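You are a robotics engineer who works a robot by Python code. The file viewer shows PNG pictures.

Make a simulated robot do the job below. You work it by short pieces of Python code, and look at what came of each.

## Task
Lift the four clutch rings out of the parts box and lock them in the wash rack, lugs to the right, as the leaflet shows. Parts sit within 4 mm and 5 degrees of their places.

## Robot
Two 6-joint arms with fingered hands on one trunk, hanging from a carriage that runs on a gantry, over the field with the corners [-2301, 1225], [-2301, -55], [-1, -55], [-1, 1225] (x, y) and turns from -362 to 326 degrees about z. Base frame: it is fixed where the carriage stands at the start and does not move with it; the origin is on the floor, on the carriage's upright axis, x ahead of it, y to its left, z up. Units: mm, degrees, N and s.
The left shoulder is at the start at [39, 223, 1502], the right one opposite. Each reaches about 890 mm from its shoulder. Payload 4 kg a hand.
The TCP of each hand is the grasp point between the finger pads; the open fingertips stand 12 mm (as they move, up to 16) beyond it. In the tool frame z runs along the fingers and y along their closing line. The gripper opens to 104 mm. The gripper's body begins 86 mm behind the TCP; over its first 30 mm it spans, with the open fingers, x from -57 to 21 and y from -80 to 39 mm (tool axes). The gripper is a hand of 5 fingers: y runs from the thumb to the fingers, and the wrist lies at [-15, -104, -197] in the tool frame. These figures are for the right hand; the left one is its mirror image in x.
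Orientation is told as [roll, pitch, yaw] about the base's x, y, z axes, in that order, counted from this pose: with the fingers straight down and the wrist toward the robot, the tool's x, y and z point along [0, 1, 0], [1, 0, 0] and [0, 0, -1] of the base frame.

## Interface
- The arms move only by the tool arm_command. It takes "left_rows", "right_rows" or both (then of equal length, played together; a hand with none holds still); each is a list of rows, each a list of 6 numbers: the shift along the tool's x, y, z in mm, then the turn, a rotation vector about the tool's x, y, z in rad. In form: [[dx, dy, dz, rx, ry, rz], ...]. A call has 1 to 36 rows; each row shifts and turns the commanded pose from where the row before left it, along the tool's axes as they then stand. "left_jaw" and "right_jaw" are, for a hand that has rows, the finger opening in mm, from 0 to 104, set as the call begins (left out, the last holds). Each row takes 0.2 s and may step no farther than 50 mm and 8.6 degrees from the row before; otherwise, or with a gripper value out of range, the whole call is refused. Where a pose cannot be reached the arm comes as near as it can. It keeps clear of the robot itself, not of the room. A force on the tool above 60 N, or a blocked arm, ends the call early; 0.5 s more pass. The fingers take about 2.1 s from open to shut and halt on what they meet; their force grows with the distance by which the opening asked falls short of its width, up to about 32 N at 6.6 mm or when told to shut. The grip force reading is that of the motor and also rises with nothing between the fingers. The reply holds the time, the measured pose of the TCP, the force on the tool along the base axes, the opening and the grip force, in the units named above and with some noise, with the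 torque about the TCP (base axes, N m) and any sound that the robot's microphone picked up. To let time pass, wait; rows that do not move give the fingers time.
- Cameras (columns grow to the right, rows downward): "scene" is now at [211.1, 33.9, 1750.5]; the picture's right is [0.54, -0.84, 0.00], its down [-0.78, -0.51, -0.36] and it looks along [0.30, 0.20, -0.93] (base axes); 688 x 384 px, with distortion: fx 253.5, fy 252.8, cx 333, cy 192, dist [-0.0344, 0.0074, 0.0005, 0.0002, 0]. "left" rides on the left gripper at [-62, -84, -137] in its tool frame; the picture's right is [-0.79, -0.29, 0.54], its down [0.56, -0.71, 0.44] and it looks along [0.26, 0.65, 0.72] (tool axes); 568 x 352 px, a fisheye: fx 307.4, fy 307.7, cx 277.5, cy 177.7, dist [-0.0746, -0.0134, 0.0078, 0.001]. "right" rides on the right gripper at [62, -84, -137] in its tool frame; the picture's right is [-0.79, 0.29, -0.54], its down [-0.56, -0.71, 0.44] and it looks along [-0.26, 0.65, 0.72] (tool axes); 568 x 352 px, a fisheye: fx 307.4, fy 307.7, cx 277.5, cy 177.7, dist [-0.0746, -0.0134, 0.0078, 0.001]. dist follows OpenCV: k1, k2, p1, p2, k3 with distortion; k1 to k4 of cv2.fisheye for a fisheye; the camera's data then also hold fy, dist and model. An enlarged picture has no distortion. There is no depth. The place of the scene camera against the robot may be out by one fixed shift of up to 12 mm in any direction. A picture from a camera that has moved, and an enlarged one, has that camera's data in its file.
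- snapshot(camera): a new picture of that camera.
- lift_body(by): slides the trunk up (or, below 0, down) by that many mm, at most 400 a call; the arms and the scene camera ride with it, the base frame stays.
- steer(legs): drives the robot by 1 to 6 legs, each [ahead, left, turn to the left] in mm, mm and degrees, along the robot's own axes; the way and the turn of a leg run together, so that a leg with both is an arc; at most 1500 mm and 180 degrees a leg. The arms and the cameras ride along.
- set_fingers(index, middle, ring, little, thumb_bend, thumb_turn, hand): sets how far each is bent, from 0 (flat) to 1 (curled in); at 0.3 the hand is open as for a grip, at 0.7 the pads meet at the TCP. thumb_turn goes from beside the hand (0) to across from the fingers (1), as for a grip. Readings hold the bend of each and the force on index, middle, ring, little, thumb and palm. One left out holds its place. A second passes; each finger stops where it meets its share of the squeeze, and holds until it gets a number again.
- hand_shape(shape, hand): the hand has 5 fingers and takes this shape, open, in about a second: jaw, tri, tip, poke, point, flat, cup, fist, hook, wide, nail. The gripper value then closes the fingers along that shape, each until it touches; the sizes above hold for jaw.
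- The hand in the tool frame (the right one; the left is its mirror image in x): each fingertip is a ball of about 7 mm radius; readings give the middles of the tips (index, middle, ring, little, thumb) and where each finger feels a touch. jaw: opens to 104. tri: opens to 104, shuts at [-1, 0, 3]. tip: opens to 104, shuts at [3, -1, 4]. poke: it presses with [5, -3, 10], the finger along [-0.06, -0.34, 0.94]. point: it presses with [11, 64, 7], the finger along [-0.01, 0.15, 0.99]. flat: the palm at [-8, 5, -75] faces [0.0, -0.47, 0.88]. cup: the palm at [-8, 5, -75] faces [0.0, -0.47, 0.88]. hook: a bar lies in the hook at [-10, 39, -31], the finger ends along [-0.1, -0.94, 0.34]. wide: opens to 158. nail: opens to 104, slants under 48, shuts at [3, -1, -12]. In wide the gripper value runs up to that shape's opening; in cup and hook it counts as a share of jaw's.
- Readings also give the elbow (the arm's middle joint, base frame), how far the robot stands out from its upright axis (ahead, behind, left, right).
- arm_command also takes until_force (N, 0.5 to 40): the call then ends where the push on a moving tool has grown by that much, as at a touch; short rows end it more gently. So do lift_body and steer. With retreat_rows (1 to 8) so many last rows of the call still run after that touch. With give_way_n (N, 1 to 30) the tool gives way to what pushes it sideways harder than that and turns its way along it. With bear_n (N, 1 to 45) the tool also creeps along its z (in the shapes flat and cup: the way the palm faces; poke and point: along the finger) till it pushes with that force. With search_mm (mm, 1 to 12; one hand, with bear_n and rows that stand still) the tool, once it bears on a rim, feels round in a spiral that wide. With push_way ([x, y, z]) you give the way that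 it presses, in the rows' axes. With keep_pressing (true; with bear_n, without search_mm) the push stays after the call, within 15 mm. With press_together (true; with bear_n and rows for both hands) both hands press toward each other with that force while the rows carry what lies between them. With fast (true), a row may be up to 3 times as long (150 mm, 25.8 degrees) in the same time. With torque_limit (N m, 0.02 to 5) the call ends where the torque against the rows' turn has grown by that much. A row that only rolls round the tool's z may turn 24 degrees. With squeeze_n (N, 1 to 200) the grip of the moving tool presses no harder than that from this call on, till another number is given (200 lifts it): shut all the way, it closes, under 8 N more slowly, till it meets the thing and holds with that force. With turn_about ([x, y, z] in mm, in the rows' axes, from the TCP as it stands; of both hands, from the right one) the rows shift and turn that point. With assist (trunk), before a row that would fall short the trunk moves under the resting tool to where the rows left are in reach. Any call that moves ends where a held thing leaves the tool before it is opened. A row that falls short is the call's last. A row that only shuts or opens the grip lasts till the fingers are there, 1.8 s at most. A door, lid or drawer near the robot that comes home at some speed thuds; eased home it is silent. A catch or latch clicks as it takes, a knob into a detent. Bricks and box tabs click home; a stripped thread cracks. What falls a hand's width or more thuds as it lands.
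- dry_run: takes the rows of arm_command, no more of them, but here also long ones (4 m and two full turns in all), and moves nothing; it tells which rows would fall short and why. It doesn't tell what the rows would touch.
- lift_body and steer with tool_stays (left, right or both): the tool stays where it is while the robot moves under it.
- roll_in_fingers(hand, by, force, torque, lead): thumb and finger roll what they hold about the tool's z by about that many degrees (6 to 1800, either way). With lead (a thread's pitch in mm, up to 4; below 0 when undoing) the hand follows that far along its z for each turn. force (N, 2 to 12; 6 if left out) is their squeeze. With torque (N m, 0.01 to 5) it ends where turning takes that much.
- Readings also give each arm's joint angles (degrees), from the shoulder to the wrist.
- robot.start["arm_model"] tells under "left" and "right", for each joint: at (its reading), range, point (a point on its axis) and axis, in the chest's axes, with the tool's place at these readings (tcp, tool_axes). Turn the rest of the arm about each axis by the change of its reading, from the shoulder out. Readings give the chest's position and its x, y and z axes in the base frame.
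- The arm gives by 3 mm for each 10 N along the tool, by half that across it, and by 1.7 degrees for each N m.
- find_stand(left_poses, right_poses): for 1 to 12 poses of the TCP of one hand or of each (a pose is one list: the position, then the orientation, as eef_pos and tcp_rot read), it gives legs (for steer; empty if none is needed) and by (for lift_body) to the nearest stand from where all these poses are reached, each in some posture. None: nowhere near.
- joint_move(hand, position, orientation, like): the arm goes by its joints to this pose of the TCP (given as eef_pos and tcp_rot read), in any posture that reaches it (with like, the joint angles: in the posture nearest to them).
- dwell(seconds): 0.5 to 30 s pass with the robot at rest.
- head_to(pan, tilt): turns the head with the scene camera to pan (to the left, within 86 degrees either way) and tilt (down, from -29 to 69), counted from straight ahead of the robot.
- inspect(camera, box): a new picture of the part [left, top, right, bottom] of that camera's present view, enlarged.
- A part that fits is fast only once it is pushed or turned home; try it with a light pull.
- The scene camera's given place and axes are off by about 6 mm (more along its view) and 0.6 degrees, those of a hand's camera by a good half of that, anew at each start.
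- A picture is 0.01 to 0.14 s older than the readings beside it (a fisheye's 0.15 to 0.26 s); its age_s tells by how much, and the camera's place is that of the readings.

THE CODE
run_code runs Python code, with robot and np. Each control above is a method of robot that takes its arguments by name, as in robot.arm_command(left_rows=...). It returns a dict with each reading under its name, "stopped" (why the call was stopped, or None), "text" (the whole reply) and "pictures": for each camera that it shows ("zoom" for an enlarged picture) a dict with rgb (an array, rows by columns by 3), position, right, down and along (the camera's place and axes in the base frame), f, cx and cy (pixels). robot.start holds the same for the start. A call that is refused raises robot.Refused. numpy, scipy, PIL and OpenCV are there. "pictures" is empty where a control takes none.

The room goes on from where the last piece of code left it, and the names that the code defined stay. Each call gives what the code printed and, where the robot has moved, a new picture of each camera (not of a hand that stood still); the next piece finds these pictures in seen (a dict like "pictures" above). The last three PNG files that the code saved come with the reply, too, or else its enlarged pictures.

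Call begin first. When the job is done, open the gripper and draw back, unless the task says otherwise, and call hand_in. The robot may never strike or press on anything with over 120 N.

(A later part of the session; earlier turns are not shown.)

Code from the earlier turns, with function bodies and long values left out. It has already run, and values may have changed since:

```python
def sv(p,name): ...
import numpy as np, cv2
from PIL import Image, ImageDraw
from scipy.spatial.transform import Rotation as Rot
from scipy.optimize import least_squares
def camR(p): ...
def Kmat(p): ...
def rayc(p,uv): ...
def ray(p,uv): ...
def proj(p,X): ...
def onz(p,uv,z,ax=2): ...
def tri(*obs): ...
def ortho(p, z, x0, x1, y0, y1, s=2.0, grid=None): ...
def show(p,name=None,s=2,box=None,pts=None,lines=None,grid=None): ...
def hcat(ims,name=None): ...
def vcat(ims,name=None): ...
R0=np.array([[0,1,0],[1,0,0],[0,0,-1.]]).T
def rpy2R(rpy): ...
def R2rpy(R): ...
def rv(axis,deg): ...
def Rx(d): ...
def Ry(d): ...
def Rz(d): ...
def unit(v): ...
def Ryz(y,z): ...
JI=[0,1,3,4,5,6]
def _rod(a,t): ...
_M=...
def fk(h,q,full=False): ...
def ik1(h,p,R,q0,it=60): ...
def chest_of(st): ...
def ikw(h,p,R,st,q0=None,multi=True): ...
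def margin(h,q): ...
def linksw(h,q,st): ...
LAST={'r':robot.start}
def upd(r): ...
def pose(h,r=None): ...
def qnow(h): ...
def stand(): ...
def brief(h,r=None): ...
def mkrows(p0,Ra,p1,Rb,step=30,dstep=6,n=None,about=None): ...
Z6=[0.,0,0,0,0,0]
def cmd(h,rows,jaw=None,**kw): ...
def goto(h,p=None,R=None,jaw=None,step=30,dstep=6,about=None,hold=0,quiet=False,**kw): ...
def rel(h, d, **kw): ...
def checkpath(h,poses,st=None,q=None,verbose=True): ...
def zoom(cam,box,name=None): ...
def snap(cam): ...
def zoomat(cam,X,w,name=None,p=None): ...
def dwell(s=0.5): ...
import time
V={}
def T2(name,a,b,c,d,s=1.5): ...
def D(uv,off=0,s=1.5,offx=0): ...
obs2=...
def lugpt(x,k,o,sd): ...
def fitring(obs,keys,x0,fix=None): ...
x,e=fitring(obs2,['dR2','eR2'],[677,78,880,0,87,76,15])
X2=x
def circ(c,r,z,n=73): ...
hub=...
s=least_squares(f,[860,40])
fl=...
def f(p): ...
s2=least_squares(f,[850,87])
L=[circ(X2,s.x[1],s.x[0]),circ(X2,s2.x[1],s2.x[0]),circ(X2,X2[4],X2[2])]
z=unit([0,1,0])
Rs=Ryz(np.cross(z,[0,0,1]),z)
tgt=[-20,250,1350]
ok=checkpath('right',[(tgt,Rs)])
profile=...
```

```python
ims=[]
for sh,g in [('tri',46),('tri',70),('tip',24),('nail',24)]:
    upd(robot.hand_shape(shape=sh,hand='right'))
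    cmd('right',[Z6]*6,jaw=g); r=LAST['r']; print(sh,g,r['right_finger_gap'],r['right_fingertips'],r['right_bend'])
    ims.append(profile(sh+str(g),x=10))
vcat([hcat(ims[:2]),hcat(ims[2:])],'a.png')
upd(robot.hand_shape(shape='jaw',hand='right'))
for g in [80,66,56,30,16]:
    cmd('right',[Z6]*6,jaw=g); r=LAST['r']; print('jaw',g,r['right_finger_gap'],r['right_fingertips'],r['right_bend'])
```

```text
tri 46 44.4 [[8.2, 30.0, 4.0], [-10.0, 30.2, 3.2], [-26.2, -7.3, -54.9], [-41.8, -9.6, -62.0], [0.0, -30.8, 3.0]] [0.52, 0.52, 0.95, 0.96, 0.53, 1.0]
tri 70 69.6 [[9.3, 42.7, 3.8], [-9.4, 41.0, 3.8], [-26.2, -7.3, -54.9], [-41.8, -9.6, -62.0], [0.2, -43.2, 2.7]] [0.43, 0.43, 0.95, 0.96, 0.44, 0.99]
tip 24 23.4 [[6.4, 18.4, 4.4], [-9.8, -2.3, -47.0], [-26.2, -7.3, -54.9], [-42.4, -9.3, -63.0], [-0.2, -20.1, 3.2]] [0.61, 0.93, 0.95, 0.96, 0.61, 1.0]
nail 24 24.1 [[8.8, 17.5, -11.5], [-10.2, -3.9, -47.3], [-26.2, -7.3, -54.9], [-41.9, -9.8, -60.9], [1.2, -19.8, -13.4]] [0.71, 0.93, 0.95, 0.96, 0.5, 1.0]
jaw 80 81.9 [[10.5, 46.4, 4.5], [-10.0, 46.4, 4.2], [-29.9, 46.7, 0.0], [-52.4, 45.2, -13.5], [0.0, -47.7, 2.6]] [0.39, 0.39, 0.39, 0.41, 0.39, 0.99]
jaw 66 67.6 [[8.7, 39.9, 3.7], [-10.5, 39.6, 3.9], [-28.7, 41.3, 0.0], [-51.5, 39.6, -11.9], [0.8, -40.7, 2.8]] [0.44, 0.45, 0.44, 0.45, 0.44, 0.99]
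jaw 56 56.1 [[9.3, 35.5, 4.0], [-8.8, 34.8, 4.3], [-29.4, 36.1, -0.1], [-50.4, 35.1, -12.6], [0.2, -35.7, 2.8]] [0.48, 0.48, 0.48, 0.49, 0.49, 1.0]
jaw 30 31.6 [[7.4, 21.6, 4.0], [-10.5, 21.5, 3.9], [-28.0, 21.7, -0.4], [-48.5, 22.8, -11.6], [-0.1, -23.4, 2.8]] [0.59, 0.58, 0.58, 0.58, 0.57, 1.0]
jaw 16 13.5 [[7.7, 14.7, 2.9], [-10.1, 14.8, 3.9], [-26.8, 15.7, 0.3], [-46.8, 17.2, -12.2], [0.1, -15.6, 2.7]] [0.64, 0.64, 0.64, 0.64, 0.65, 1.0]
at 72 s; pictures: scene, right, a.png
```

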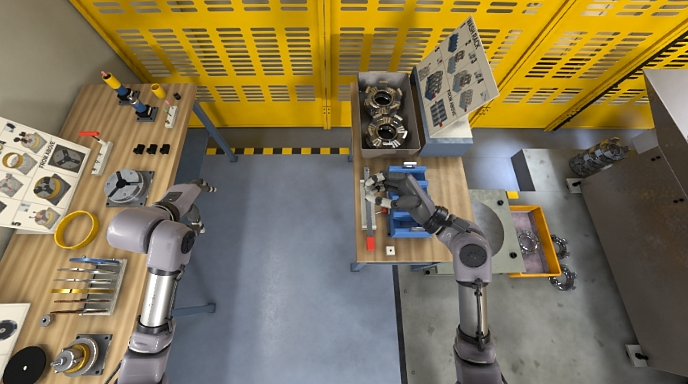

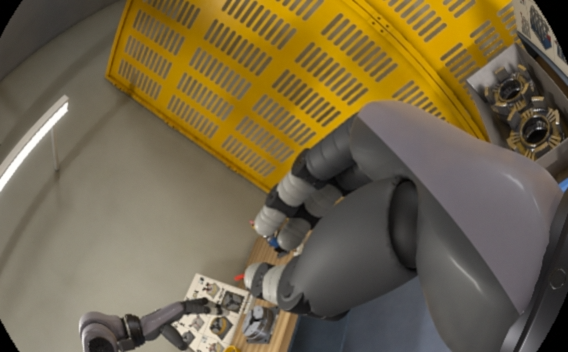

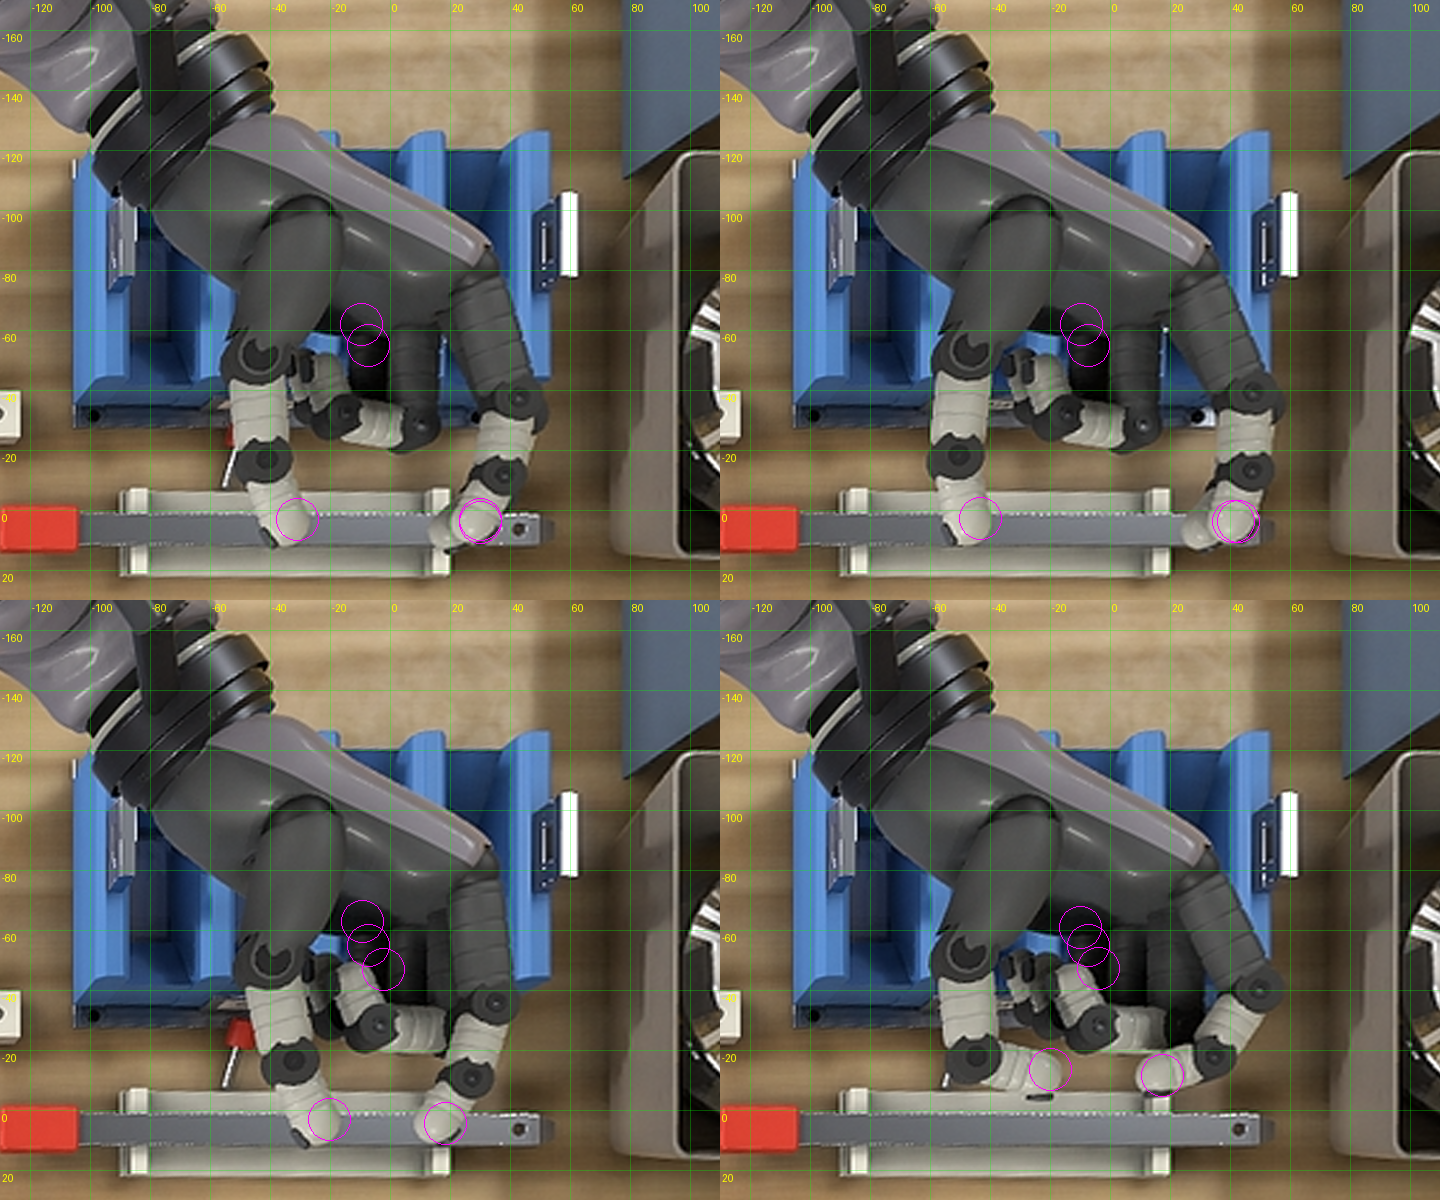

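```python
lib3 = r'''
def _rodB(a,t):
    K=np.array([[0,-a[2],a[1]],[a[2],0,-a[0]],[-a[1],a[0],0]]); return np.eye(3)+np.sin(t)[:,None,None]*K+(1-np.cos(t))[:,None,None]*(K@K)
def fkB(h,Q):
    m=_M[h]; N=len(Q); R=np.tile(np.eye(3),(N,1,1)); t=np.zeros((N,3)); pts=np.zeros((N,7,3)); axs=np.zeros((N,7,3))
    for i in range(7):
        pts[:,i]=R@m['pt'][i]+t; axs[:,i]=R@m['ax'][i]
        if i==2: continue
        Ri=_rodB(m['ax'][i],np.radians(Q[:,i]-m['at'][i])); ti=m['pt'][i]-Ri@m['pt'][i]
        t=np.einsum('nij,nj->ni',R,ti)+t; R=R@Ri
    return R@m['tcp']+t,R@m['R'],pts,axs
def ikB(h,P,Rs,Q,it=30):
    m=_M[h]; Q=Q.copy(); lo,hi=m['rng'].T; act=np.arange(len(Q)); E=np.zeros(len(Q))
    for k in range(it):
        p,R,pts,axs=fkB(h,Q[act])
        e=np.c_[P[act]-p,200*Rot.from_matrix(Rs[act]@R.transpose(0,2,1)).as_rotvec()]
        E[act]=np.linalg.norm(e,axis=1); keep=E[act]>0.2
        if not keep.any(): break
        act=act[keep]; e=e[keep]; p=p[keep]; pts=pts[keep][:,JI]; axs=axs[keep][:,JI]
        J=np.concatenate([np.cross(axs,p[:,None]-pts),200*axs],2).transpose(0,2,1)
        dq=np.degrees(np.einsum('nji,nj->ni',J,np.linalg.solve(J@J.transpose(0,2,1)+50*np.eye(6),e[...,None])[...,0]))
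        dq*=np.minimum(1,25/np.maximum(np.abs(dq).max(1),1e-9))[:,None]
        q=Q[act]; q[:,JI]+=dq; Q[act]=np.clip(q,lo,hi)
    return Q,E
def sdbox(X,lo,hi):
    d=np.maximum(np.array(lo)-X,X-np.array(hi)); return np.linalg.norm(np.maximum(d,0),axis=-1)+np.minimum(d.max(-1),0)
OBS={'table':([-120,-310,0],[850,228,800]),'box':([348,-52,800],[792,206,912]),'lbase':([380,-290,800],[835,-75,912]),'rack':([-18,-90,800],[282,102,922]),'fence':([1120,-3000,0],[1500,3000,3000]),'bench':([-2500,1150,0],[1100,2000,1100])}
def sdworld(X,skip=()):
    d=np.min([sdbox(X,*OBS[k]) for k in OBS if k not in skip],axis=0)
    n=unit([0,284,150]); a=(X-np.array([0,-98,911.]))@n
    dl=np.maximum(np.maximum(a,sdbox(X,[400,-300,900],[810,-90,1205])),-1e9)
    return np.minimum(d,dl)
def armspheres(h,p,R,pts,axs):
    sg=1 if h=='right' else -1; S=[];r=[]
    for f in [0.3,0.6,1]: S.append(pts[:,1]+(pts[:,3]-pts[:,1])*f); r.append(70)
    w=pts[:,4]+axs[:,4]*np.einsum('ni,ni->n',pts[:,5]-pts[:,4],axs[:,4])[:,None]
    for f in [0,0.25,0.5,0.75]: S.append(pts[:,4]+(w-pts[:,4])*f); r.append(52)
    S+= [w,pts[:,5],pts[:,6]]; r+=[58,58,42]
    for t,rr in [([62*sg,-84,-137],25),([-15*sg,-60,-130],42)]: S.append(p+R@np.array(t,float)); r.append(rr)
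    return np.stack(S,1),np.array(r)
SEEDS=np.array([[20,25,0,80,a,b,c] for a,b,c in [(0,-60,0),(0,60,0),(90,60,-90),(-90,60,90),(90,-60,-90),(-90,-60,90),(0,60,150),(0,60,-150),(90,60,90),(-90,60,-90),(90,-60,90),(-90,-60,-90),(0,-60,150),(0,-60,-150)]],float)
def dense(poses,step=45,dstep=12):
    out=[(np.array(poses[0][0],float),poses[0][1])]
    for p,R in poses[1:]:
        p0,Ra=out[-1]; p=np.array(p,float); w=Rot.from_matrix(Ra.T@R).as_rotvec()
        n=max(1,int(np.ceil(np.linalg.norm(p-p0)/step)),int(np.ceil(np.degrees(np.linalg.norm(w))/dstep)))
        out+=[(p0+(p-p0)*i/n,Ra@Rot.from_rotvec(w*i/n).as_matrix()) for i in range(1,n+1)]
    return out
def search(h,poses,stands,seeds=SEEDS,top=5,minclear=10,skip=(),verbose=True):
    path=dense(poses); ST=np.repeat(np.array(stands,float),len(seeds),0); Q=np.tile(np.array(seeds,float),(len(stands),1))
    C=Rot.from_euler('z',ST[:,2:3],degrees=True).as_matrix(); c=ST[:,[0,1,3]]
    sh=c+C@_M[h]['pt'][1]; ok=np.ones(len(ST),bool)
    for p,R in path[::3]+path[-1:]: ok&=np.linalg.norm(p+R@[0,-104,-197]-sh,axis=1)<720
    ST,Q,C,c=ST[ok],Q[ok],C[ok],c[ok]; mm=np.full(len(ST),999.); cl=mm.copy(); sv=mm.copy(); lo,hi=_M[h]['rng'][JI].T; Q0=None
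    for i,(p,R) in enumerate(path):
        if len(ST)==0: break
        Ct=C.transpose(0,2,1); Qn,E=ikB(h,np.einsum('nij,nj->ni',Ct,p-c),Ct@R,Q,40 if i==0 else 10)
        ok=E<1
        if i>0: ok&=np.abs(Qn-Q).max(1)<40
        else:
            Q0=Qn.copy(); key=np.c_[ST,np.round(Qn/8)]; u=np.zeros(len(ST),bool); u[np.unique(key,axis=0,return_index=True)[1]]=True; ok&=u
        pp,RR,pts,axs=fkB(h,Qn); S,r=armspheres(h,pp,RR,pts,axs)
        Sw=np.einsum('nij,nkj->nki',C,S)+c[:,None]; cl=np.minimum(cl,(sdworld(Sw,skip)-r).min(1))
        selfc=(sdbox(S[:,4:],[-100,-150,-400],[150,150,350])-r[4:]).min(1)
        J=np.concatenate([np.cross(axs[:,JI],pp[:,None]-pts[:,JI]),200*axs[:,JI]],2); sv=np.minimum(sv,np.linalg.svd(J,compute_uv=False)[:,-1])
        mm=np.minimum(mm,np.minimum(Qn[:,JI]-lo,hi-Qn[:,JI]).min(1)); ok&=(cl>minclear)&(selfc>10)
        ST,Q,C,c,mm,cl,Q0,sv=ST[ok],Qn[ok],C[ok],c[ok],mm[ok],cl[ok],Q0[ok],sv[ok]
    if len(ST)==0:
        if verbose: print('  none')
        return []
    sc=np.minimum(np.minimum(mm,sv*0.7),35)+np.minimum(cl,60)*0.1; o=np.argsort(-sc)
    if verbose:
        print('  n',len(ST))
        for k in o[:top]: print('  ',ST[k],'mm %.0f sv %.0f cl %.0f'%(mm[k],sv[k],cl[k]),Q0[k].round(0),Q[k].round(0))
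    return [(ST[k],sc[k],Q0[k],Q[k],mm[k],sv[k],cl[k]) for k in o]
def grid(xs,ys,hs,zs): return [(x,y,hh,z) for x in xs for y in ys for hh in hs for z in zs]
def dirv(a): return np.array([np.cos(np.radians(a)),np.sin(np.radians(a)),0])
RPL=Ryz([0,0,-1],[1,0,0])
'''
open('lib3.py','w').write(lib3); exec(lib3)
t0=time.time()
G=grid([-5,-150,-300,-450],[0,150,300,450,600],[-90,-60,-30,0,30],[1300,1450,1600])
for h in ['right','left']:
    print(h,'place')
    search(h,[([245,6,1110],RPL),([245,6,968],RPL),([180,6,975],RPL),([40,6,1110],RPL),([40,6,968],RPL),([-30,6,990],RPL)],G,top=6)
print(time.time()-t0)
for h in ['right','left']:
  for c,a in [((468,80),32),((468,80),-40),((660,80),139),((660,80),-149)]:
    u=dirv(a); Rg=Ryz(-u,[0,0,-1]); p=np.r_[c,862]+66*u
    print(h,c,a); search(h,[(p,Rg),(p+[0,0,180],Rg)],G,top=2)
print(time.time()-t0)
```

```text
right place
  n 31
   [-300.  600.  -30. 1300.] mm 29 sv 56 cl 51 [  47.   18.    0.   63. -135.   69.  -39.] [ -7.  56.   0.  94. -90.  40. -44.]
   [  -5.  600.  -60. 1450.] mm 28 sv 55 cl 43 [  27.    8.    0.   70. -125.   73.  -67.] [  5.  34.   0.  61. -88.  68. -98.]
   [  -5.  600.  -60. 1300.] mm 27 sv 80 cl 39 [  37.    9.    0.   84. -127.   88.  -49.] [  3.  48.   0.  85. -82.  69. -74.]
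   [-150.  450.  -30. 1600.] mm 22 sv 32 cl 64 [  1.  -1.   0.  93.  31. -50. 139.] [-29.  25.   0.  91.  88. -26. 101.]
   [-150.  450.  -30. 1600.] mm 26 sv 30 cl 50 [   2.   12.    0.   76. -124.   39.  -58.] [ -27.   21.    0.   67.  -58.   32. -123.]
   [  -5.  600.  -60. 1450.] mm 19 sv 70 cl 64 [ 26.  -4.   0.  89.  40. -83. 128.] [  3.  34.   0.  87.  83. -68. 108.]
left place
  n 7
   [-450.  450.  -90. 1450.] mm 18 sv 50 cl 43 [ 19.  30.   0.  71. -24. -84. -98.] [ 14.  -4.   0.  67. -57. -86. -82.]
   [-450.  300.  -90. 1600.] mm 10 sv 15 cl 55 [ -9.  32.   0.  75. -23. -70. -77.] [ -4.  -4.   0.  59. -62. -71. -59.]
   [-300.  450.  -90. 1450.] mm 7 sv 89 cl 64 [ 15.  30.   0.  99. 155. 107.  74.] [ 13. -16.   0.  84. 111.  96.  85.]
   [-300.  600.  -90. 1300.] mm 5 sv 54 cl 43 [  51.    9.    0.   55.  -47.  -95. -106.] [ 47. -18.   0.  37. -64. -99. -78.]
   [-300.  600.  -90. 1300.] mm 2 sv 63 cl 64 [ 49.  20.   0.  73. 140. 105.  59.] [ 44. -13.   0.  62. 115. 105.  80.]
   [-450.  450.  -90. 1300.] mm 3 sv 81 cl 42 [  26.   37.    0.   86.  -18. -102. -110.] [  17.   -6.    0.   90.  -60. -100. -104.]
3.0848135948181152
right (468, 80) 32
  n 1
   [  -5.  600.   30. 1450.] mm 7 sv 19 cl 38 [  21.   49.    0.   18. -157.   85.  -47.] [ -11.   74.    0.   62. -117.  105.  -30.]
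right (468, 80) -40
  n 2
   [  -5.  300.   30. 1450.] mm 13 sv 48 cl 38 [  10.   37.    0.   61.   66. -100. -128.] [  -4.   64.    0.   96.  100.  -97. -103.]
   [  -5.  300.   30. 1450.] mm 12 sv 50 cl 23 [  14.   41.    0.   35. -115.   94.   29.] [ -0.  60.   0.  71. -89. 103.  54.]
right (660, 80) 139
  n 24
   [  -5.  450.   30. 1450.] mm 34 sv 37 cl 38 [ -6.  30.   0.  75.  -8. -59.  81.] [-20.  58.   0. 110.  16. -81.  94.]
   [  -5.  600.    0. 1300.] mm 22 sv 98 cl 38 [ 29.  16.   0.  67.  -7. -67.  38.] [ 40.  20.   0.  84.  -4. -93.  31.]
right (660, 80) -149
  n 20
   [-150.  300.   30. 1300.] mm 43 sv 49 cl 38 [ 16.  45.   0.  72.  52. -57. -16.] [ 20.  61.   0.  90.  61. -72.  -1.]
   [  -5.  150.   30. 1450.] mm 30 sv 75 cl 38 [ -0.  18.   0.  84.  20. -47.  -4.] [ -1.  31.   0. 114.  26. -73.  12.]
left (468, 80) 32
  n 10
   [  -5.  600.  -90. 1300.] mm 20 sv 52 cl 38 [ 23.  45.   0.  66.  77. -85. -75.] [ 28.  59.   0.  84.  89. -95. -55.]
   [  -5.  300.  -60. 1450.] mm 18 sv 66 cl 38 [  17.   30.    0.   44. -115.   83.   60.] [  13.   42.    0.   77. -102.   97.   86.]
left (468, 80) -40
  n 3
   [  -5.  300.  -90. 1450.] mm 10 sv 44 cl 38 [   7.   44.    0.   40. -121.   99.   12.] [-11.  68.   0.  74. -88. 104.  34.]
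   [  -5.  300.  -90. 1450.] mm 8 sv 32 cl 38 [   4.   39.    0.   65.   61. -105. -146.] [ -17.   75.    0.   99.  104.  -96. -124.]
left (660, 80) 139
  n 36
   [  -5.  600.  -90. 1450.] mm 45 sv 69 cl 38 [ 14.  28.   0.  51.   1. -40.  47.] [  5.  45.   0.  89.  16. -70.  52.]
   [-150.  300.  -60. 1300.] mm 35 sv 56 cl 38 [ 13.  38.   0.  80.  29. -59.  15.] [ 20.  53.   0.  97.  40. -80.  23.]
left (660, 80) -149
  n 26
   [  -5.    0.  -60. 1600.] mm 36 sv 61 cl 38 [ -3.  17.   0.  43. -29. -45. 113.] [-24.  31.   0.  98.  -8. -79. 105.]
   [-300.    0.  -60. 1300.] mm 27 sv 36 cl 38 [ 31.  45.   0.  36.   4. -61.  68.] [ 29.  58.   0.  63.  16. -88.  65.]
5.482266187667847
at 72 s; pictures: none, as the robot has not moved
```

```python
print('bench edge',onz(V['e'],(184,137),850),onz(V['e'],(103,330),850),'table corners',onz(V['e'],(360,359),800),onz(V['e'],(480,359),800),onz(V['e'],(353,133),800))
lib4 = r'''
HELD={'left':None,'right':None}   # list of (tool point, radius)
def spheres_w(h,q,st,hand=True):
    p,R,pts,axs=fkB(h,np.array([q],float)); S,r=armspheres(h,p,R,pts,axs); S=S[0]; r=list(r); sg=1 if h=='right' else -1
    if hand:
        ex=[([-15*sg,0,-75],55),([-15*sg,40,-25],42),([0,-45,-25],35)]+(HELD[h] or [])
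        S=np.vstack([S]+[p[0]+R[0]@np.array(t,float) for t,_ in ex]); r+=[b for _,b in ex]
    c,C=chest_of(st); return S@C.T+c,np.array(r)
def clear_of(h,q,st,hand=True,skip=()):
    S,r=spheres_w(h,q,st,hand); return (sdworld(S,skip)-r).min()
def leg_for(st0,st1):
    d=Rz(-st0[2])@np.array([st1[0]-st0[0],st1[1]-st0[1],0]); th=np.radians(st1[2]-st0[2])
    if abs(th)>1e-4:
        Vm=np.array([[np.sin(th),-(1-np.cos(th))],[1-np.cos(th),np.sin(th)]])/th; d=np.linalg.solve(Vm,d[:2])
    return [float(d[0]),float(d[1]),float(np.degrees(th))]
def drive(x=None,y=None,hd=None,z=None,need=30,order='auto',dry=False):
    s0=np.array(stand()); s1=np.array([s0[0] if x is None else x,s0[1] if y is None else y,s0[2] if hd is None else hd,s0[3] if z is None else z])
    steps=[]; cur=s0.copy()
    def add(idx):
        n=cur.copy(); n[idx]=s1[idx]
        if np.abs(n-cur).max()>1.5: steps.append((cur.copy(),n,idx)); cur[:]=n
    if s1[3]>s0[3]: add([3])
    if order=='turnfirst': add([2]); add([0,1])
    else: add([0,1]); add([2])
    add([3])
    cl=999
    for a,b,_ in steps:
        for f in np.linspace(0,1,12):
            for h in ['left','right']: cl=min(cl,clear_of(h,qnow(h),a+(b-a)*f))
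    print('drive clearance',round(cl))
    if cl<need or dry:
        if not dry: raise RuntimeError('drive not clear')
        return
    for a,b,idx in steps:
        s=np.array(stand())
        if idx==[3]: r=upd(robot.lift_body(by=float(np.clip(b[3]-s[3],-400,400))))
        elif idx==[2]: r=upd(robot.steer(legs=[[0,0,float(b[2]-s[2])]]))
        else:
            t=s.copy(); t[:2]=b[:2]; r=upd(robot.steer(legs=[leg_for(s,t)]))
        if r['stopped']: print('STOP',r['stopped']); raise RuntimeError('drive stopped')
    print('stand',np.array(stand()))
CAMT={'right':np.array([62,-84,-137.]),'left':np.array([-62,-84,-137.])}
def cam_in_tool(h):
    p=snap(h); t,R=pose(h); return R.T@(p['position']-t),R.T@camR(p)
def look_at(X):
    st=stand(); c,C=chest_of(st); d=C.T@(np.array(X,float)-c)-[150,0,270]
    pan=np.clip(np.degrees(np.arctan2(d[1],d[0])),-86,86); tilt=np.clip(np.degrees(np.arctan2(-d[2],np.hypot(d[0],d[1]))),-29,69)
    return upd(robot.head_to(pan=float(pan),tilt=float(tilt)))
'''
open('lib4.py','w').write(lib4); exec(lib4)
dwell()
CT={h:cam_in_tool(h) for h in ['left','right']}; print(CT)
upd(robot.hand_shape(shape='tri',hand='right'))
s=stand(); tg=[s[0]+540,s[1]-280,1250]
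print(checkpath('right',[(tg,R0)]))
goto('right',tg,R0)
drive(-200,520,-20,1610)
look_at([600,-100,1000])
```

```text
bench edge [ 797.04 1036.95  850.  ] [ -20.36 1162.06  850.  ] table corners [-111.54  232.4   800.  ] [-115.39 -204.23  800.  ] [850.77 231.86 800.  ]
{'left': (array([ -61.65,  -85.68, -134.9 ]), array([[-0.79,  0.56,  0.26],
       [-0.29, -0.71,  0.65],
       [ 0.54,  0.44,  0.72]])), 'right': (array([  61.82,  -84.95, -137.9 ]), array([[-0.79, -0.56, -0.26],
       [ 0.29, -0.71,  0.65],
       [-0.54,  0.44,  0.72]]))}
ok [  95.2   50.2 1250. ] q [ 17.   1.   0. 109.   2. -89.   0.] minmargin 15 elbow [-278.   97. 1291.] wrist [  -9.   35. 1447.]
(array([ 16.8 ,   1.5 ,   0.  , 109.03,   1.59, -88.82,   0.24]), np.float64(15.221192507723572))
right t=77 stop: None pos [  95.4   51.3 1249.8] rot [ 0.5 -0.2  0.3] F [ 0.1 -0.1  0.2] M [-0.03  0.03  0.02] gap 101.7 grip 0.1 ff [0.  0.  0.  0.1 0.  0.1] q [ 16.6   1.7   0.  109.3   2.2 -88.9   0.4]
   > right joints allow a turn about the tool's z of: [50.0, -90.0]
drive clearance 257
stand [-201.5   522.5   -20.17 1610.9 ]
at 82 s; pictures: scene, right, left
```

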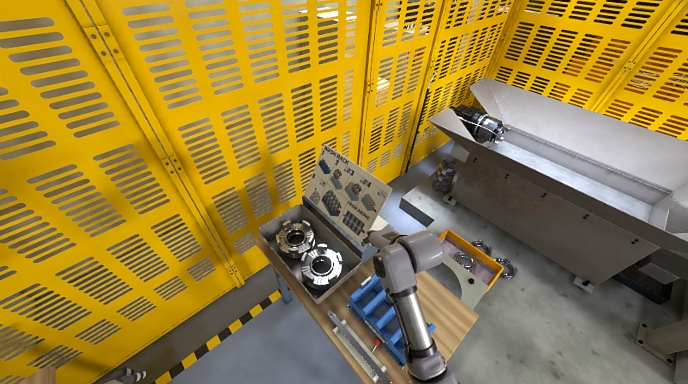

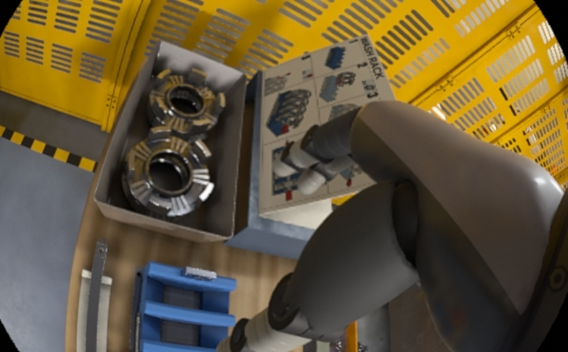

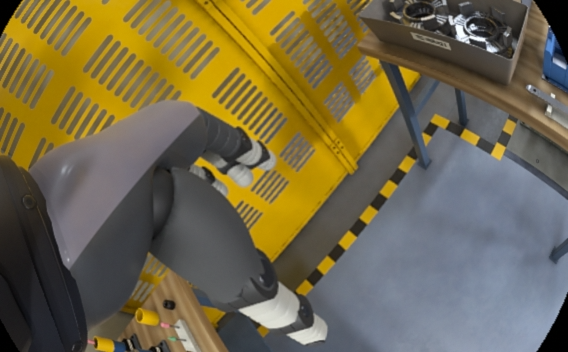

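```python
OBS['bench']=([-2500,1020,0],[1100,2000,1100]); OBS['table']=([-120,-210,0],[855,235,802])
def pathinfo(h,poses,st=None,q=None,hand=True,skip=()):
    st=st or stand(); q=qnow(h) if q is None else q; c,C=chest_of(st)
    p0,Ra=fk(h,q); mm=999; cl=999; sv=999
    for p,R in dense([(C@p0+c,C@Ra)]+list(poses),30,7)[1:]:
        qn,e=ik1(h,C.T@(p-c),C.T@R,q,20)
        if e>1 or np.abs(qn-q).max()>30: return None
        q=qn; mm=min(mm,margin(h,q)); cl=min(cl,clear_of(h,q,st,hand,skip))
        pp,RR,pts,axs=fk(h,q,True); J=np.c_[np.cross(axs[JI],pp-pts[JI]),200*axs[JI]]; sv=min(sv,np.linalg.svd(J,compute_uv=False)[-1])
    return dict(q=q.round(1),mm=round(mm),cl=round(cl),sv=round(sv))
drive(-20,560,-35,1560)
rng=np.random.default_rng(1)
LC=np.array([605,-170,1045.]); h='right'; p_R=snap('right')
cands=[]
for k in range(400):
    cp=np.array([rng.uniform(300,680),rng.uniform(120,420),rng.uniform(1120,1420)]); d=unit(LC-cp)
    uv=[(170,130),(230,70),(150,220),(330,50)][k%4]; dc=rayc(p_R,uv)[0]
    A=Rot.align_vectors([d],[dc])[0].as_matrix(); Rc=rv(d,rng.uniform(-180,180))@A
    R=Rc@CT[h][1].T; p=cp-R@CT[h][0]
    s=ikw(h,p,R,stand(),qnow(h),multi=False)
    if s and margin(h,s[0])>15 and clear_of(h,s[0],stand())>60: cands.append((p,R,s[0]))
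print(len(cands))
sel=[cands[0]]
for k in range(8):
    dd=[min(Rot.from_matrix(c[1].T@s[1]).magnitude()*200+np.linalg.norm(c[0]-s[0])*0.5 for s in sel) for c in cands]; sel.append(cands[int(np.argmax(dd))])
CAL=[]; rem=list(sel)
while rem:
    rem.sort(key=lambda c:np.abs(c[2]-qnow(h)).max()); c=rem.pop(0)
    inf=pathinfo(h,[(c[0],c[1])])
    if not inf or inf['cl']<50 or inf['mm']<8 or inf['sv']<15: print('skip',inf); continue
    r=goto(h,c[0],c[1],quiet=True,hold=2)
    if r['stopped']: brief(h); break
    full=snap(h); corners=np.array([[406,-98,911],[803,-98,911],[803,-248,1195],[406,-248,1195.]]); uv=proj(full,corners)
    z=zoomat(h,LC,190,p=full); CAL.append((z,pose(h),full)); print(pose(h)[0],LAST['r']['right_tcp_rot'],cam_in_tool(h)[0])
ims=[show(c[0],s=0.6) for c in CAL]
vcat([hcat(ims[i:i+4]) for i in range(0,len(ims),4)],'a.png')
```

```text
drive clearance 157
stand [ -21.    558.9   -34.91 1561.6 ]
3
[ 386.8   86.1 1135.8] [26.1, 9.8, -51.7] [  60.73  -82.05 -137.76]
[ 383.7   55.1 1139. ] [9.9, -4.5, -48.4] [  61.19  -84.23 -137.18]
[ 383.8   55.2 1139. ] [10.0, -4.5, -48.4] [  61.44  -84.22 -137.17]
[ 383.9   55.3 1139. ] [9.9, -4.5, -48.5] [  60.92  -84.27 -137.43]
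[ 383.9   55.4 1139. ] [9.9, -4.5, -48.5] [  60.85  -84.2  -137.44]
[ 383.9   55.3 1139. ] [9.9, -4.5, -48.5] [  60.92  -84.27 -137.43]
[ 383.9   55.3 1139. ] [9.9, -4.5, -48.5] [  60.85  -84.2  -137.44]
[ 383.8   55.3 1139. ] [9.9, -4.5, -48.5] [  60.93  -84.13 -137.42]
[ 383.8   55.3 1139. ] [9.9, -4.5, -48.5] [  60.93  -84.13 -137.42]
at 92 s; pictures: scene, right, left, a.png
```

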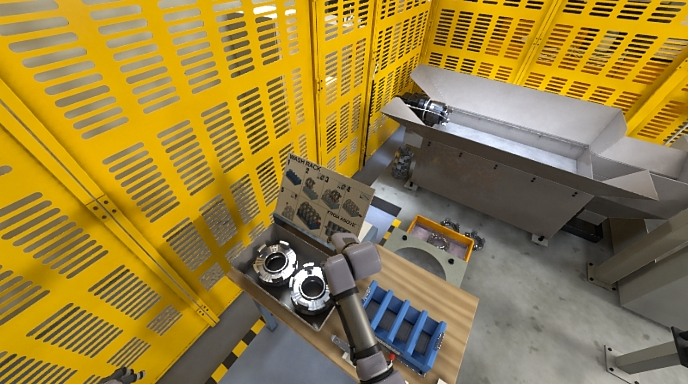

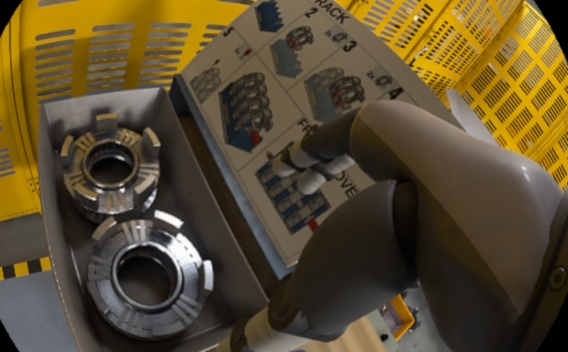

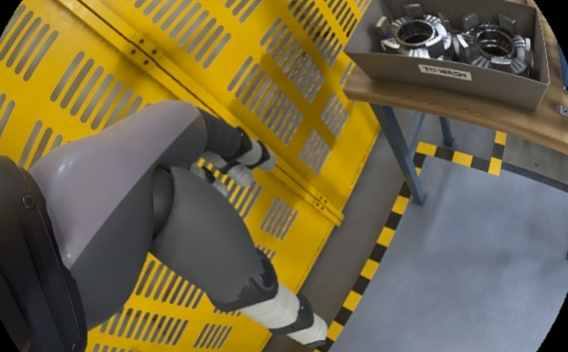

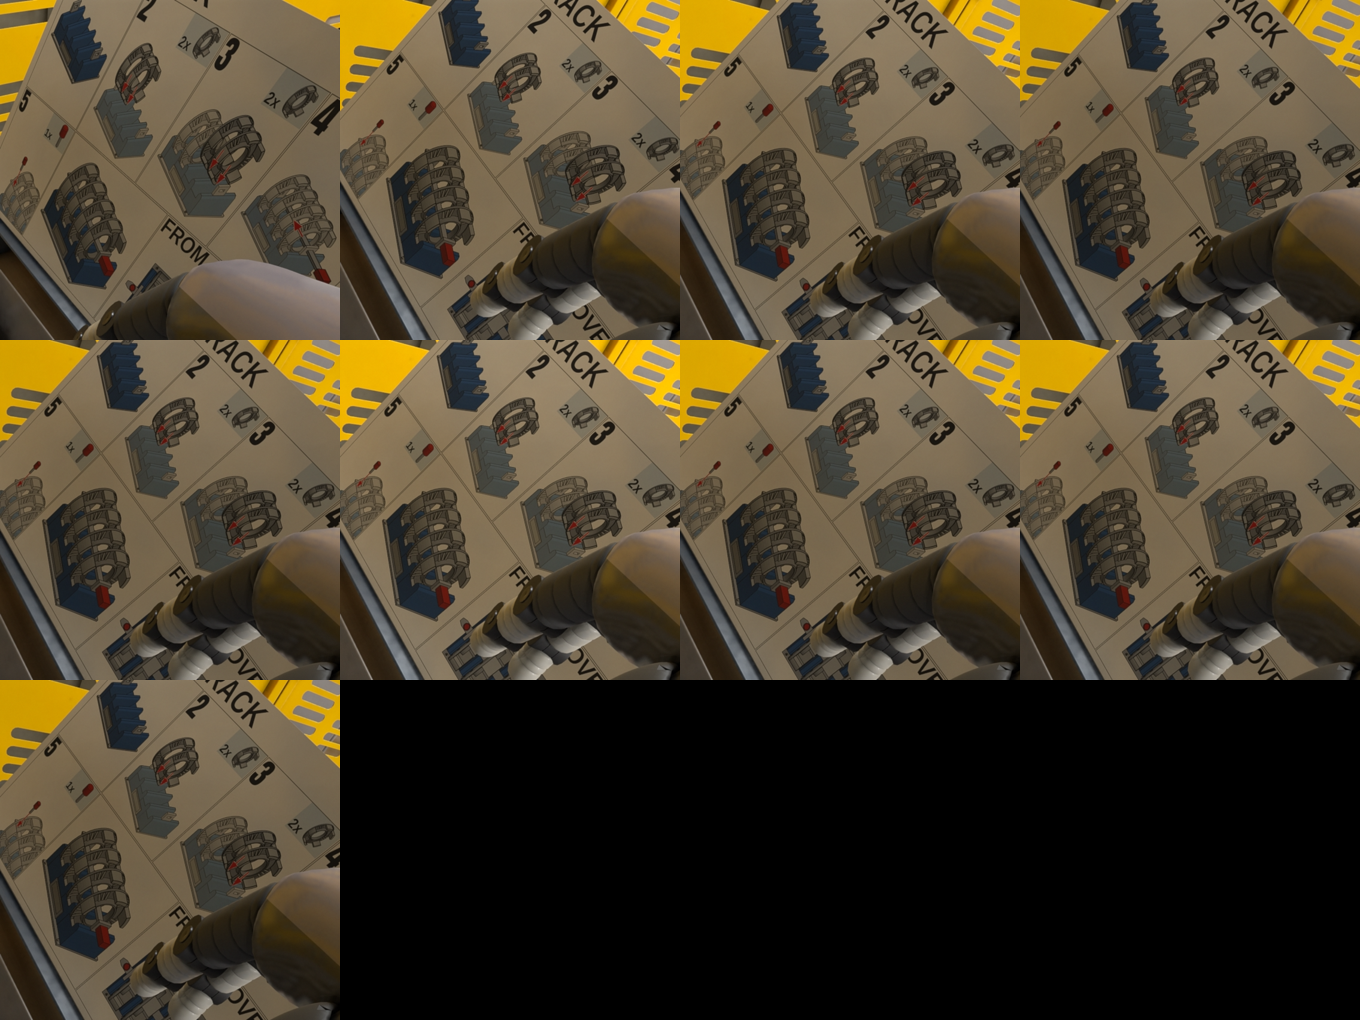

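```python
CAL=CAL[:2]
from matplotlib.path import Path as MPath
```

```text
Traceback (most recent call last):
  File "code20", line 3, in <module>
    from matplotlib.path import Path as MPath
ModuleNotFoundError: No module named 'matplotlib'
at 92 s; pictures: none, as the robot has not moved
```

```python
CAL=CAL[:2]
def freemask(h):
    m=np.zeros((352,568),np.uint8)
    poly=np.array([[15,60],[60,8],[520,8],[555,70],[550,170],[380,90],[270,150],[265,260],[205,345],[40,345],[12,290]],np.int32)
    if h=='left': poly[:,0]=567-poly[:,0]
    cv2.fillPoly(m,[poly],1); return m
def viewcands(h,pts,N=200000,dist=(280,650),minvis=1.0,clear=60,normal=None):
    lo,hi=_M[h]['rng'].T; Q=rng.uniform(np.minimum(lo+15,hi),np.maximum(hi-15,lo),(N,7)); Q[:,2]=0; Q[:,3]=np.maximum(Q[:,3],30)
    q=qnow(h); Q[:,5]=np.sign(q[5])*rng.uniform(20,100,N); Q[:,4]=np.clip(q[4]+rng.uniform(-100,100,N),-150,150); Q[:,6]=np.clip(q[6]+rng.uniform(-120,120,N),-155,155); Q[:,0]=rng.uniform(-30,70,N); Q[:,1]=rng.uniform(-10,70,N)
    p,R,_,_=fkB(h,Q); c,C=chest_of(stand()); p=p@C.T+c; R=C@R
    cp=p+R@CT[h][0]; Rc=R@CT[h][1]; m=freemask(h); vis=np.zeros(N); full=snap(h)
    base=dict(full); base.update(position=np.zeros(3),right=[1,0,0],down=[0,1,0],along=[0,0,1])
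    for X in pts:
        cc=np.einsum('nji,nj->ni',Rc,X-cp); uv=np.round(proj(base,cc)).astype(int)
        ok=(uv[:,0]>=0)&(uv[:,0]<568)&(uv[:,1]>=0)&(uv[:,1]<352)&(cc[:,2]>0); vis[ok]+=m[uv[ok,1],uv[ok,0]]
    dv=cp-np.mean(pts,0); d=np.linalg.norm(dv,axis=1); ok=(vis>=minvis*len(pts))&(d>dist[0])&(d<dist[1])
    if normal is not None: ok&=(dv@normal)/d>0.55
    out=[]
    for k in np.where(ok)[0][:600]:
        if clear_of(h,Q[k],stand())>clear and np.linalg.norm((p[k]-c)[:2])>380: out.append((p[k],R[k],Q[k]))
    return out
def visit(h,cands,n,fn):
    sel=[(pose(h)[0],pose(h)[1],qnow(h))]
    for k in range(n):
        dd=[min(Rot.from_matrix(c[1].T@s[1]).magnitude()*200+np.linalg.norm(c[0]-s[0])*0.5 for s in sel) for c in cands]; sel.append(cands[int(np.argmax(dd))])
    rem=sel[1:]
    while rem:
        rem.sort(key=lambda c:np.abs(c[2]-qnow(h)).max()); c=rem.pop(0)
        inf=pathinfo(h,[(c[0],c[1])])
        if not inf or inf['cl']<50 or inf['mm']<6 or inf['sv']<15: print('skip',inf); continue
        r=goto(h,c[0],c[1],quiet=True,hold=2)
        if r['stopped']: brief(h); break
        fn(); print(pose(h)[0],LAST['r'][h+'_tcp_rot'],cam_in_tool(h)[0])
pts=[LC+[120,0,0],LC-[120,0,0],LC+[0,-45,85],LC+[0,45,-85]]
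cands=viewcands('right',pts,normal=unit([0,284,150]),dist=(300,750)); print(len(cands))
def f():
    full=snap('right'); CAL.append((zoomat('right',LC,190,p=full),pose('right'),full))
visit('right',cands,10,f)
ims=[show(c[0],s=0.5) for c in CAL]
vcat([hcat(ims[i:i+4]) for i in range(0,len(ims),4)],'a.png')
```

```text
565
[ 383.8   55.3 1139. ] [9.9, -4.5, -48.5] [  60.93  -84.13 -137.42]
[ 424.5  -77.1 1293.3] [16.4, 22.8, -112.1] [  59.55  -84.74 -137.91]
[ 515.3  -53.5 1542.8] [70.3, 65.5, -103.4] [  61.01  -84.71 -136.62]
[ 118.3   -0.4 1237.2] [53.6, -10.7, -116.2] [  61.82  -83.35 -137.86]
[ 186.3   73.2 1344.7] [-44.5, -57.5, 13.2] [  60.67  -85.15 -136.37]
skip None
skip None
skip None
skip None
skip None
at 106 s; pictures: scene, right, a.png
```

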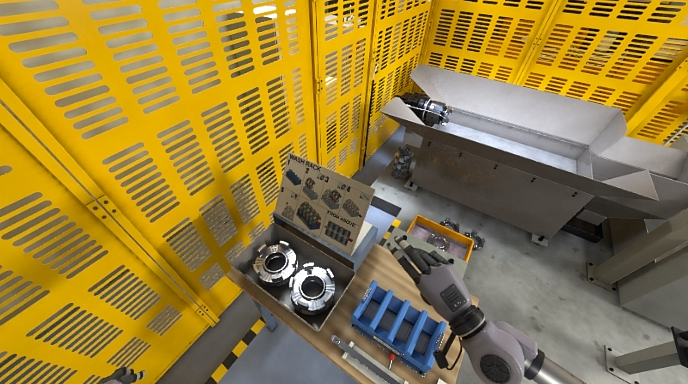

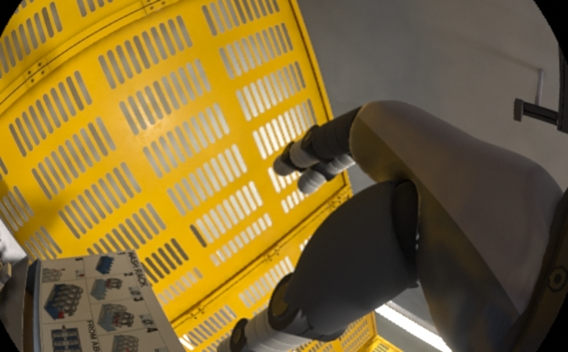

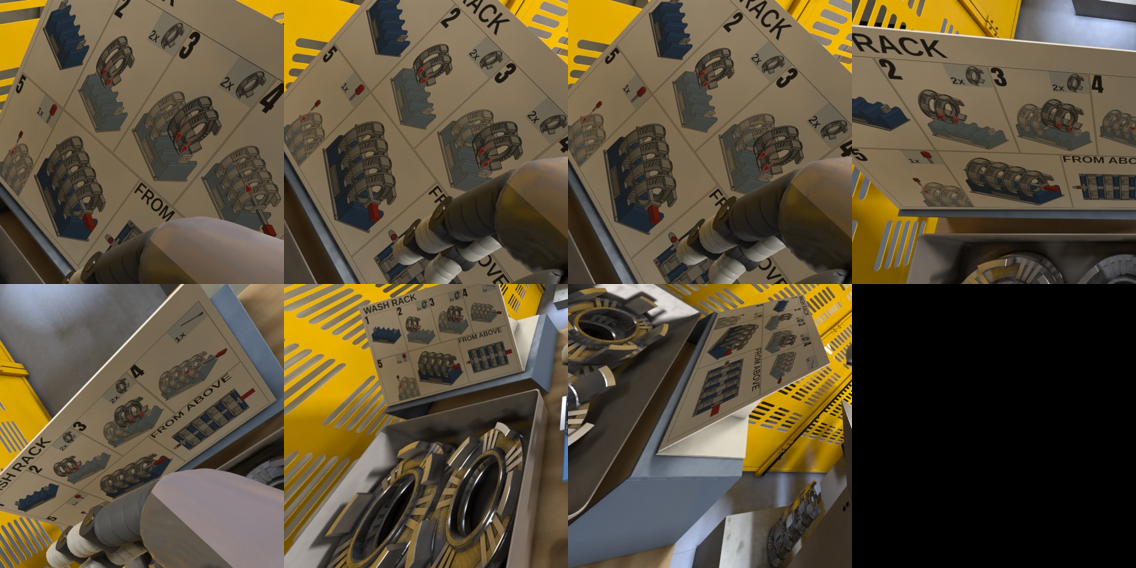

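```python
SC=[(zoomat('scene',LC,190),None,None)]
LO=np.array([820,-250,1200.]); LU=np.array([-1,0,0.]); LV=unit([0,150,-284]); LN=unit([0,284,150])
def rect(p,s=2,O=None,W=440,H=340):
    O=LO if O is None else O
    U,Vv=np.meshgrid(np.arange(int(W*s))/s,np.arange(int(H*s))/s); X=O+U.ravel()[:,None]*LU+Vv.ravel()[:,None]*LV
    uv=proj(p,X).reshape(*U.shape,2).astype(np.float32); return cv2.remap(p['rgb'],uv[...,0],uv[...,1],cv2.INTER_CUBIC),uv
def prep(im):
    g=cv2.cvtColor(im,cv2.COLOR_RGB2GRAY).astype(np.float32); g=cv2.GaussianBlur(g,(0,0),1.2); b=cv2.GaussianBlur(g,(0,0),15)+3
    return np.clip(128+200*(g/b-1),0,255).astype(np.uint8)
ref,refuv=rect(SC[0][0]); refg=prep(ref)
sift=cv2.SIFT_create(); k0,d0=sift.detectAndCompute(refg,None)
GP=np.array([(u,v) for u in range(100,800,50) for v in range(160,620,50)],np.float32)
def match(p):
    im,uv=rect(p); g=prep(im); k,d=sift.detectAndCompute(g,None)
    m=[a for a,b in cv2.BFMatcher().knnMatch(d0,d,k=2) if a.distance<0.8*b.distance and np.linalg.norm(np.array(k0[a.queryIdx].pt)-k[a.trainIdx].pt)<70]
    A=np.float32([k0[a.queryIdx].pt for a in m]); B=np.float32([k[a.trainIdx].pt for a in m])
    Hm,inl=cv2.findHomography(A,B,cv2.RANSAC,1.5); inl=inl.ravel()>0
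    hull=cv2.convexHull(A[inl]); ids=[i for i,g_ in enumerate(GP) if cv2.pointPolygonTest(hull,tuple(map(float,g_)),False)>=0]
    Q=cv2.perspectiveTransform(GP[ids][None],Hm)[0]
    px=proj(p,LO+Q[:,:1]/2*LU+Q[:,1:]/2*LV)
    print(len(m),inl.sum(),len(ids),(Q-GP[ids]).mean(0)/2); return ids,px,im
MT=[match(c[0]) for c in CAL]
hcat([Image.fromarray(ref),Image.fromarray(MT[0][2])],'a.png')
```

```text
485 389 105 [6.79 1.57]
428 353 109 [ 4.8 -3.1]
446 372 113 [4.63 1.78]
557 449 102 [-2.92 15.93]
515 425 120 [ 3.15 12.39]
378 303 131 [-17.66   5.12]
255 193 126 [10.59 11.51]
at 106 s; pictures: a.png
```

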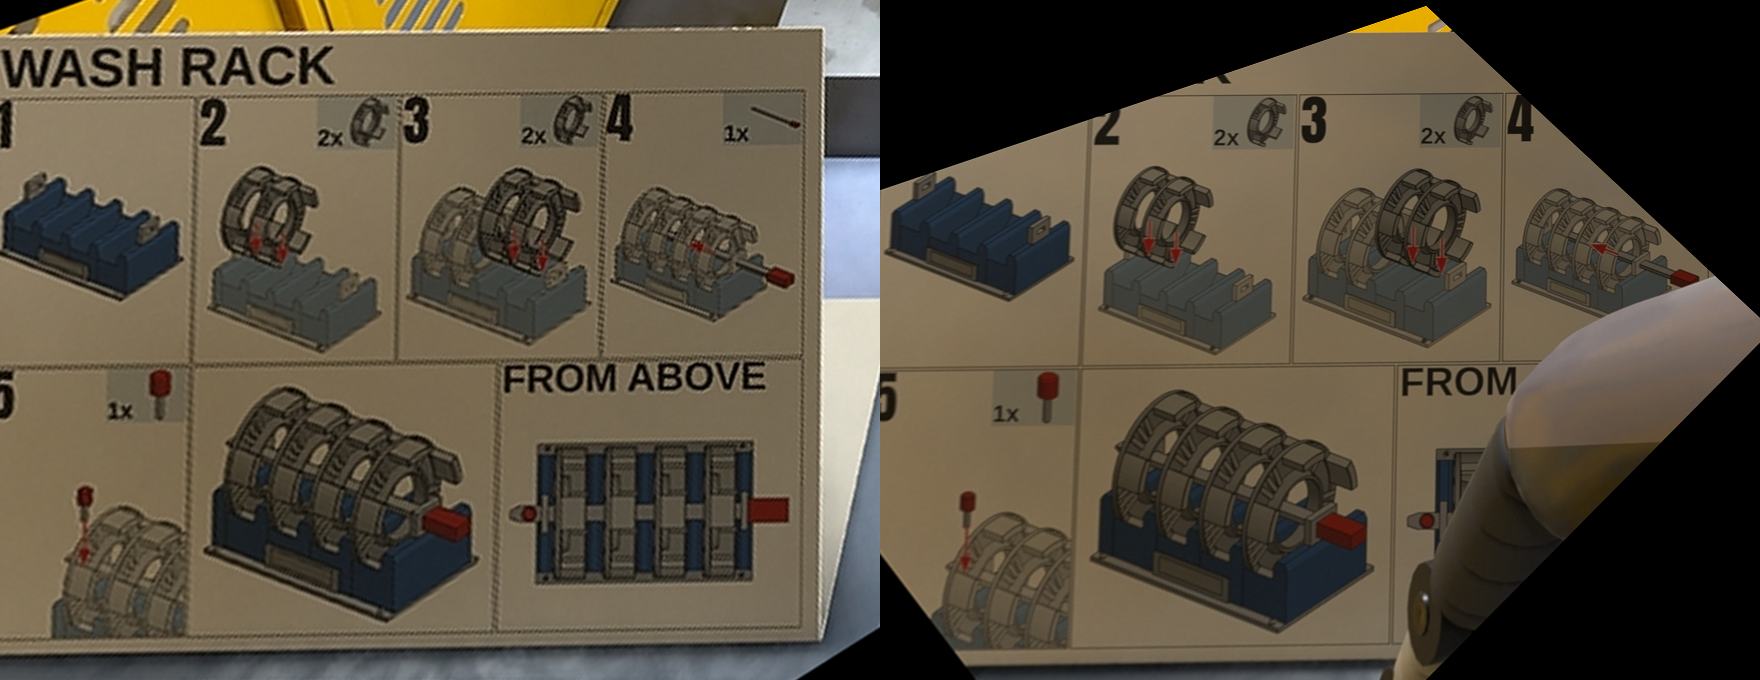

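```python
OLD=CAL; CAL=[OLD[2]]
def f():
    dwell(0.6); full=snap('right'); CAL.append((zoomat('right',LC,190,p=full),pose('right'),full,qnow('right')))
f()
for k in [5,4,3,0]:
    p,R=OLD[k][1]; inf=pathinfo('right',[(p,R)]); print(inf)
    if inf and inf['cl']>45:
        r=goto('right',p,R,quiet=True); f()
        if r['stopped']: brief('right'); break
cands=viewcands('right',pts,normal=unit([0,284,150]),dist=(300,750))
cands=[c for c in cands[:150] if (lambda i:i and i['cl']>50 and i['sv']>20)(pathinfo('right',[(c[0],c[1])]))]; print(len(cands))
home=pose('right')
sel=[c[1] for c in CAL]
for k in range(4):
    dd=[min(Rot.from_matrix(c[1].T@s[1]).magnitude()*200+np.linalg.norm(c[0]-s[0])*0.5 for s in sel) for c in cands]; c=cands[int(np.argmax(dd))]; sel.append(c)
    r=goto('right',c[0],c[1],quiet=True); f(); print(r['stopped'],pose('right')[0])
    goto('right',home[0],home[1],quiet=True)
MT=[match(c[0]) for c in CAL]
```

```text
{'q': array([-19.8,   5.8,   0. , 123.9, -44.6, -53.3, 110.6]), 'mm': 20, 'cl': 270, 'sv': 33}
{'q': array([ 68.3,  -1.7,   0. ,  69.3,  14.2, -90.7, 135.2]), 'mm': 15, 'cl': 202, 'sv': 75}
{'q': array([ 61.1,  -2.6,   0. ,  47.5, -13.5, -92.5,  85.1]), 'mm': 17, 'cl': 127, 'sv': 68}
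{'q': array([ 22.7,  -8.1,   0. ,  86.7,   3.7, -75.3,  28.6]), 'mm': 15, 'cl': 132, 'sv': 85}
144
None [ 455.3 -150.3 1381.9]
None [  55.5   69.8 1134.9]
None [ 330.4   85.9 1443.9]
None [ 162.   224.1 1126.5]
446 372 113 [4.63 1.78]
257 190 116 [11.51 10.96]
381 296 132 [-18.76   6.09]
537 408 124 [4.72 6.95]
556 444 101 [-5.35 15.78]
477 383 105 [2.52 0.8 ]
607 505 128 [12.51  3.31]
343 239 115 [ 0.87 -5.45]
316 210 93 [4.84 6.74]
214 165 104 [10.17 -1.07]
at 154 s; pictures: scene, right, 218_zoom.png, 223_zoom.png, 228_zoom.png
```

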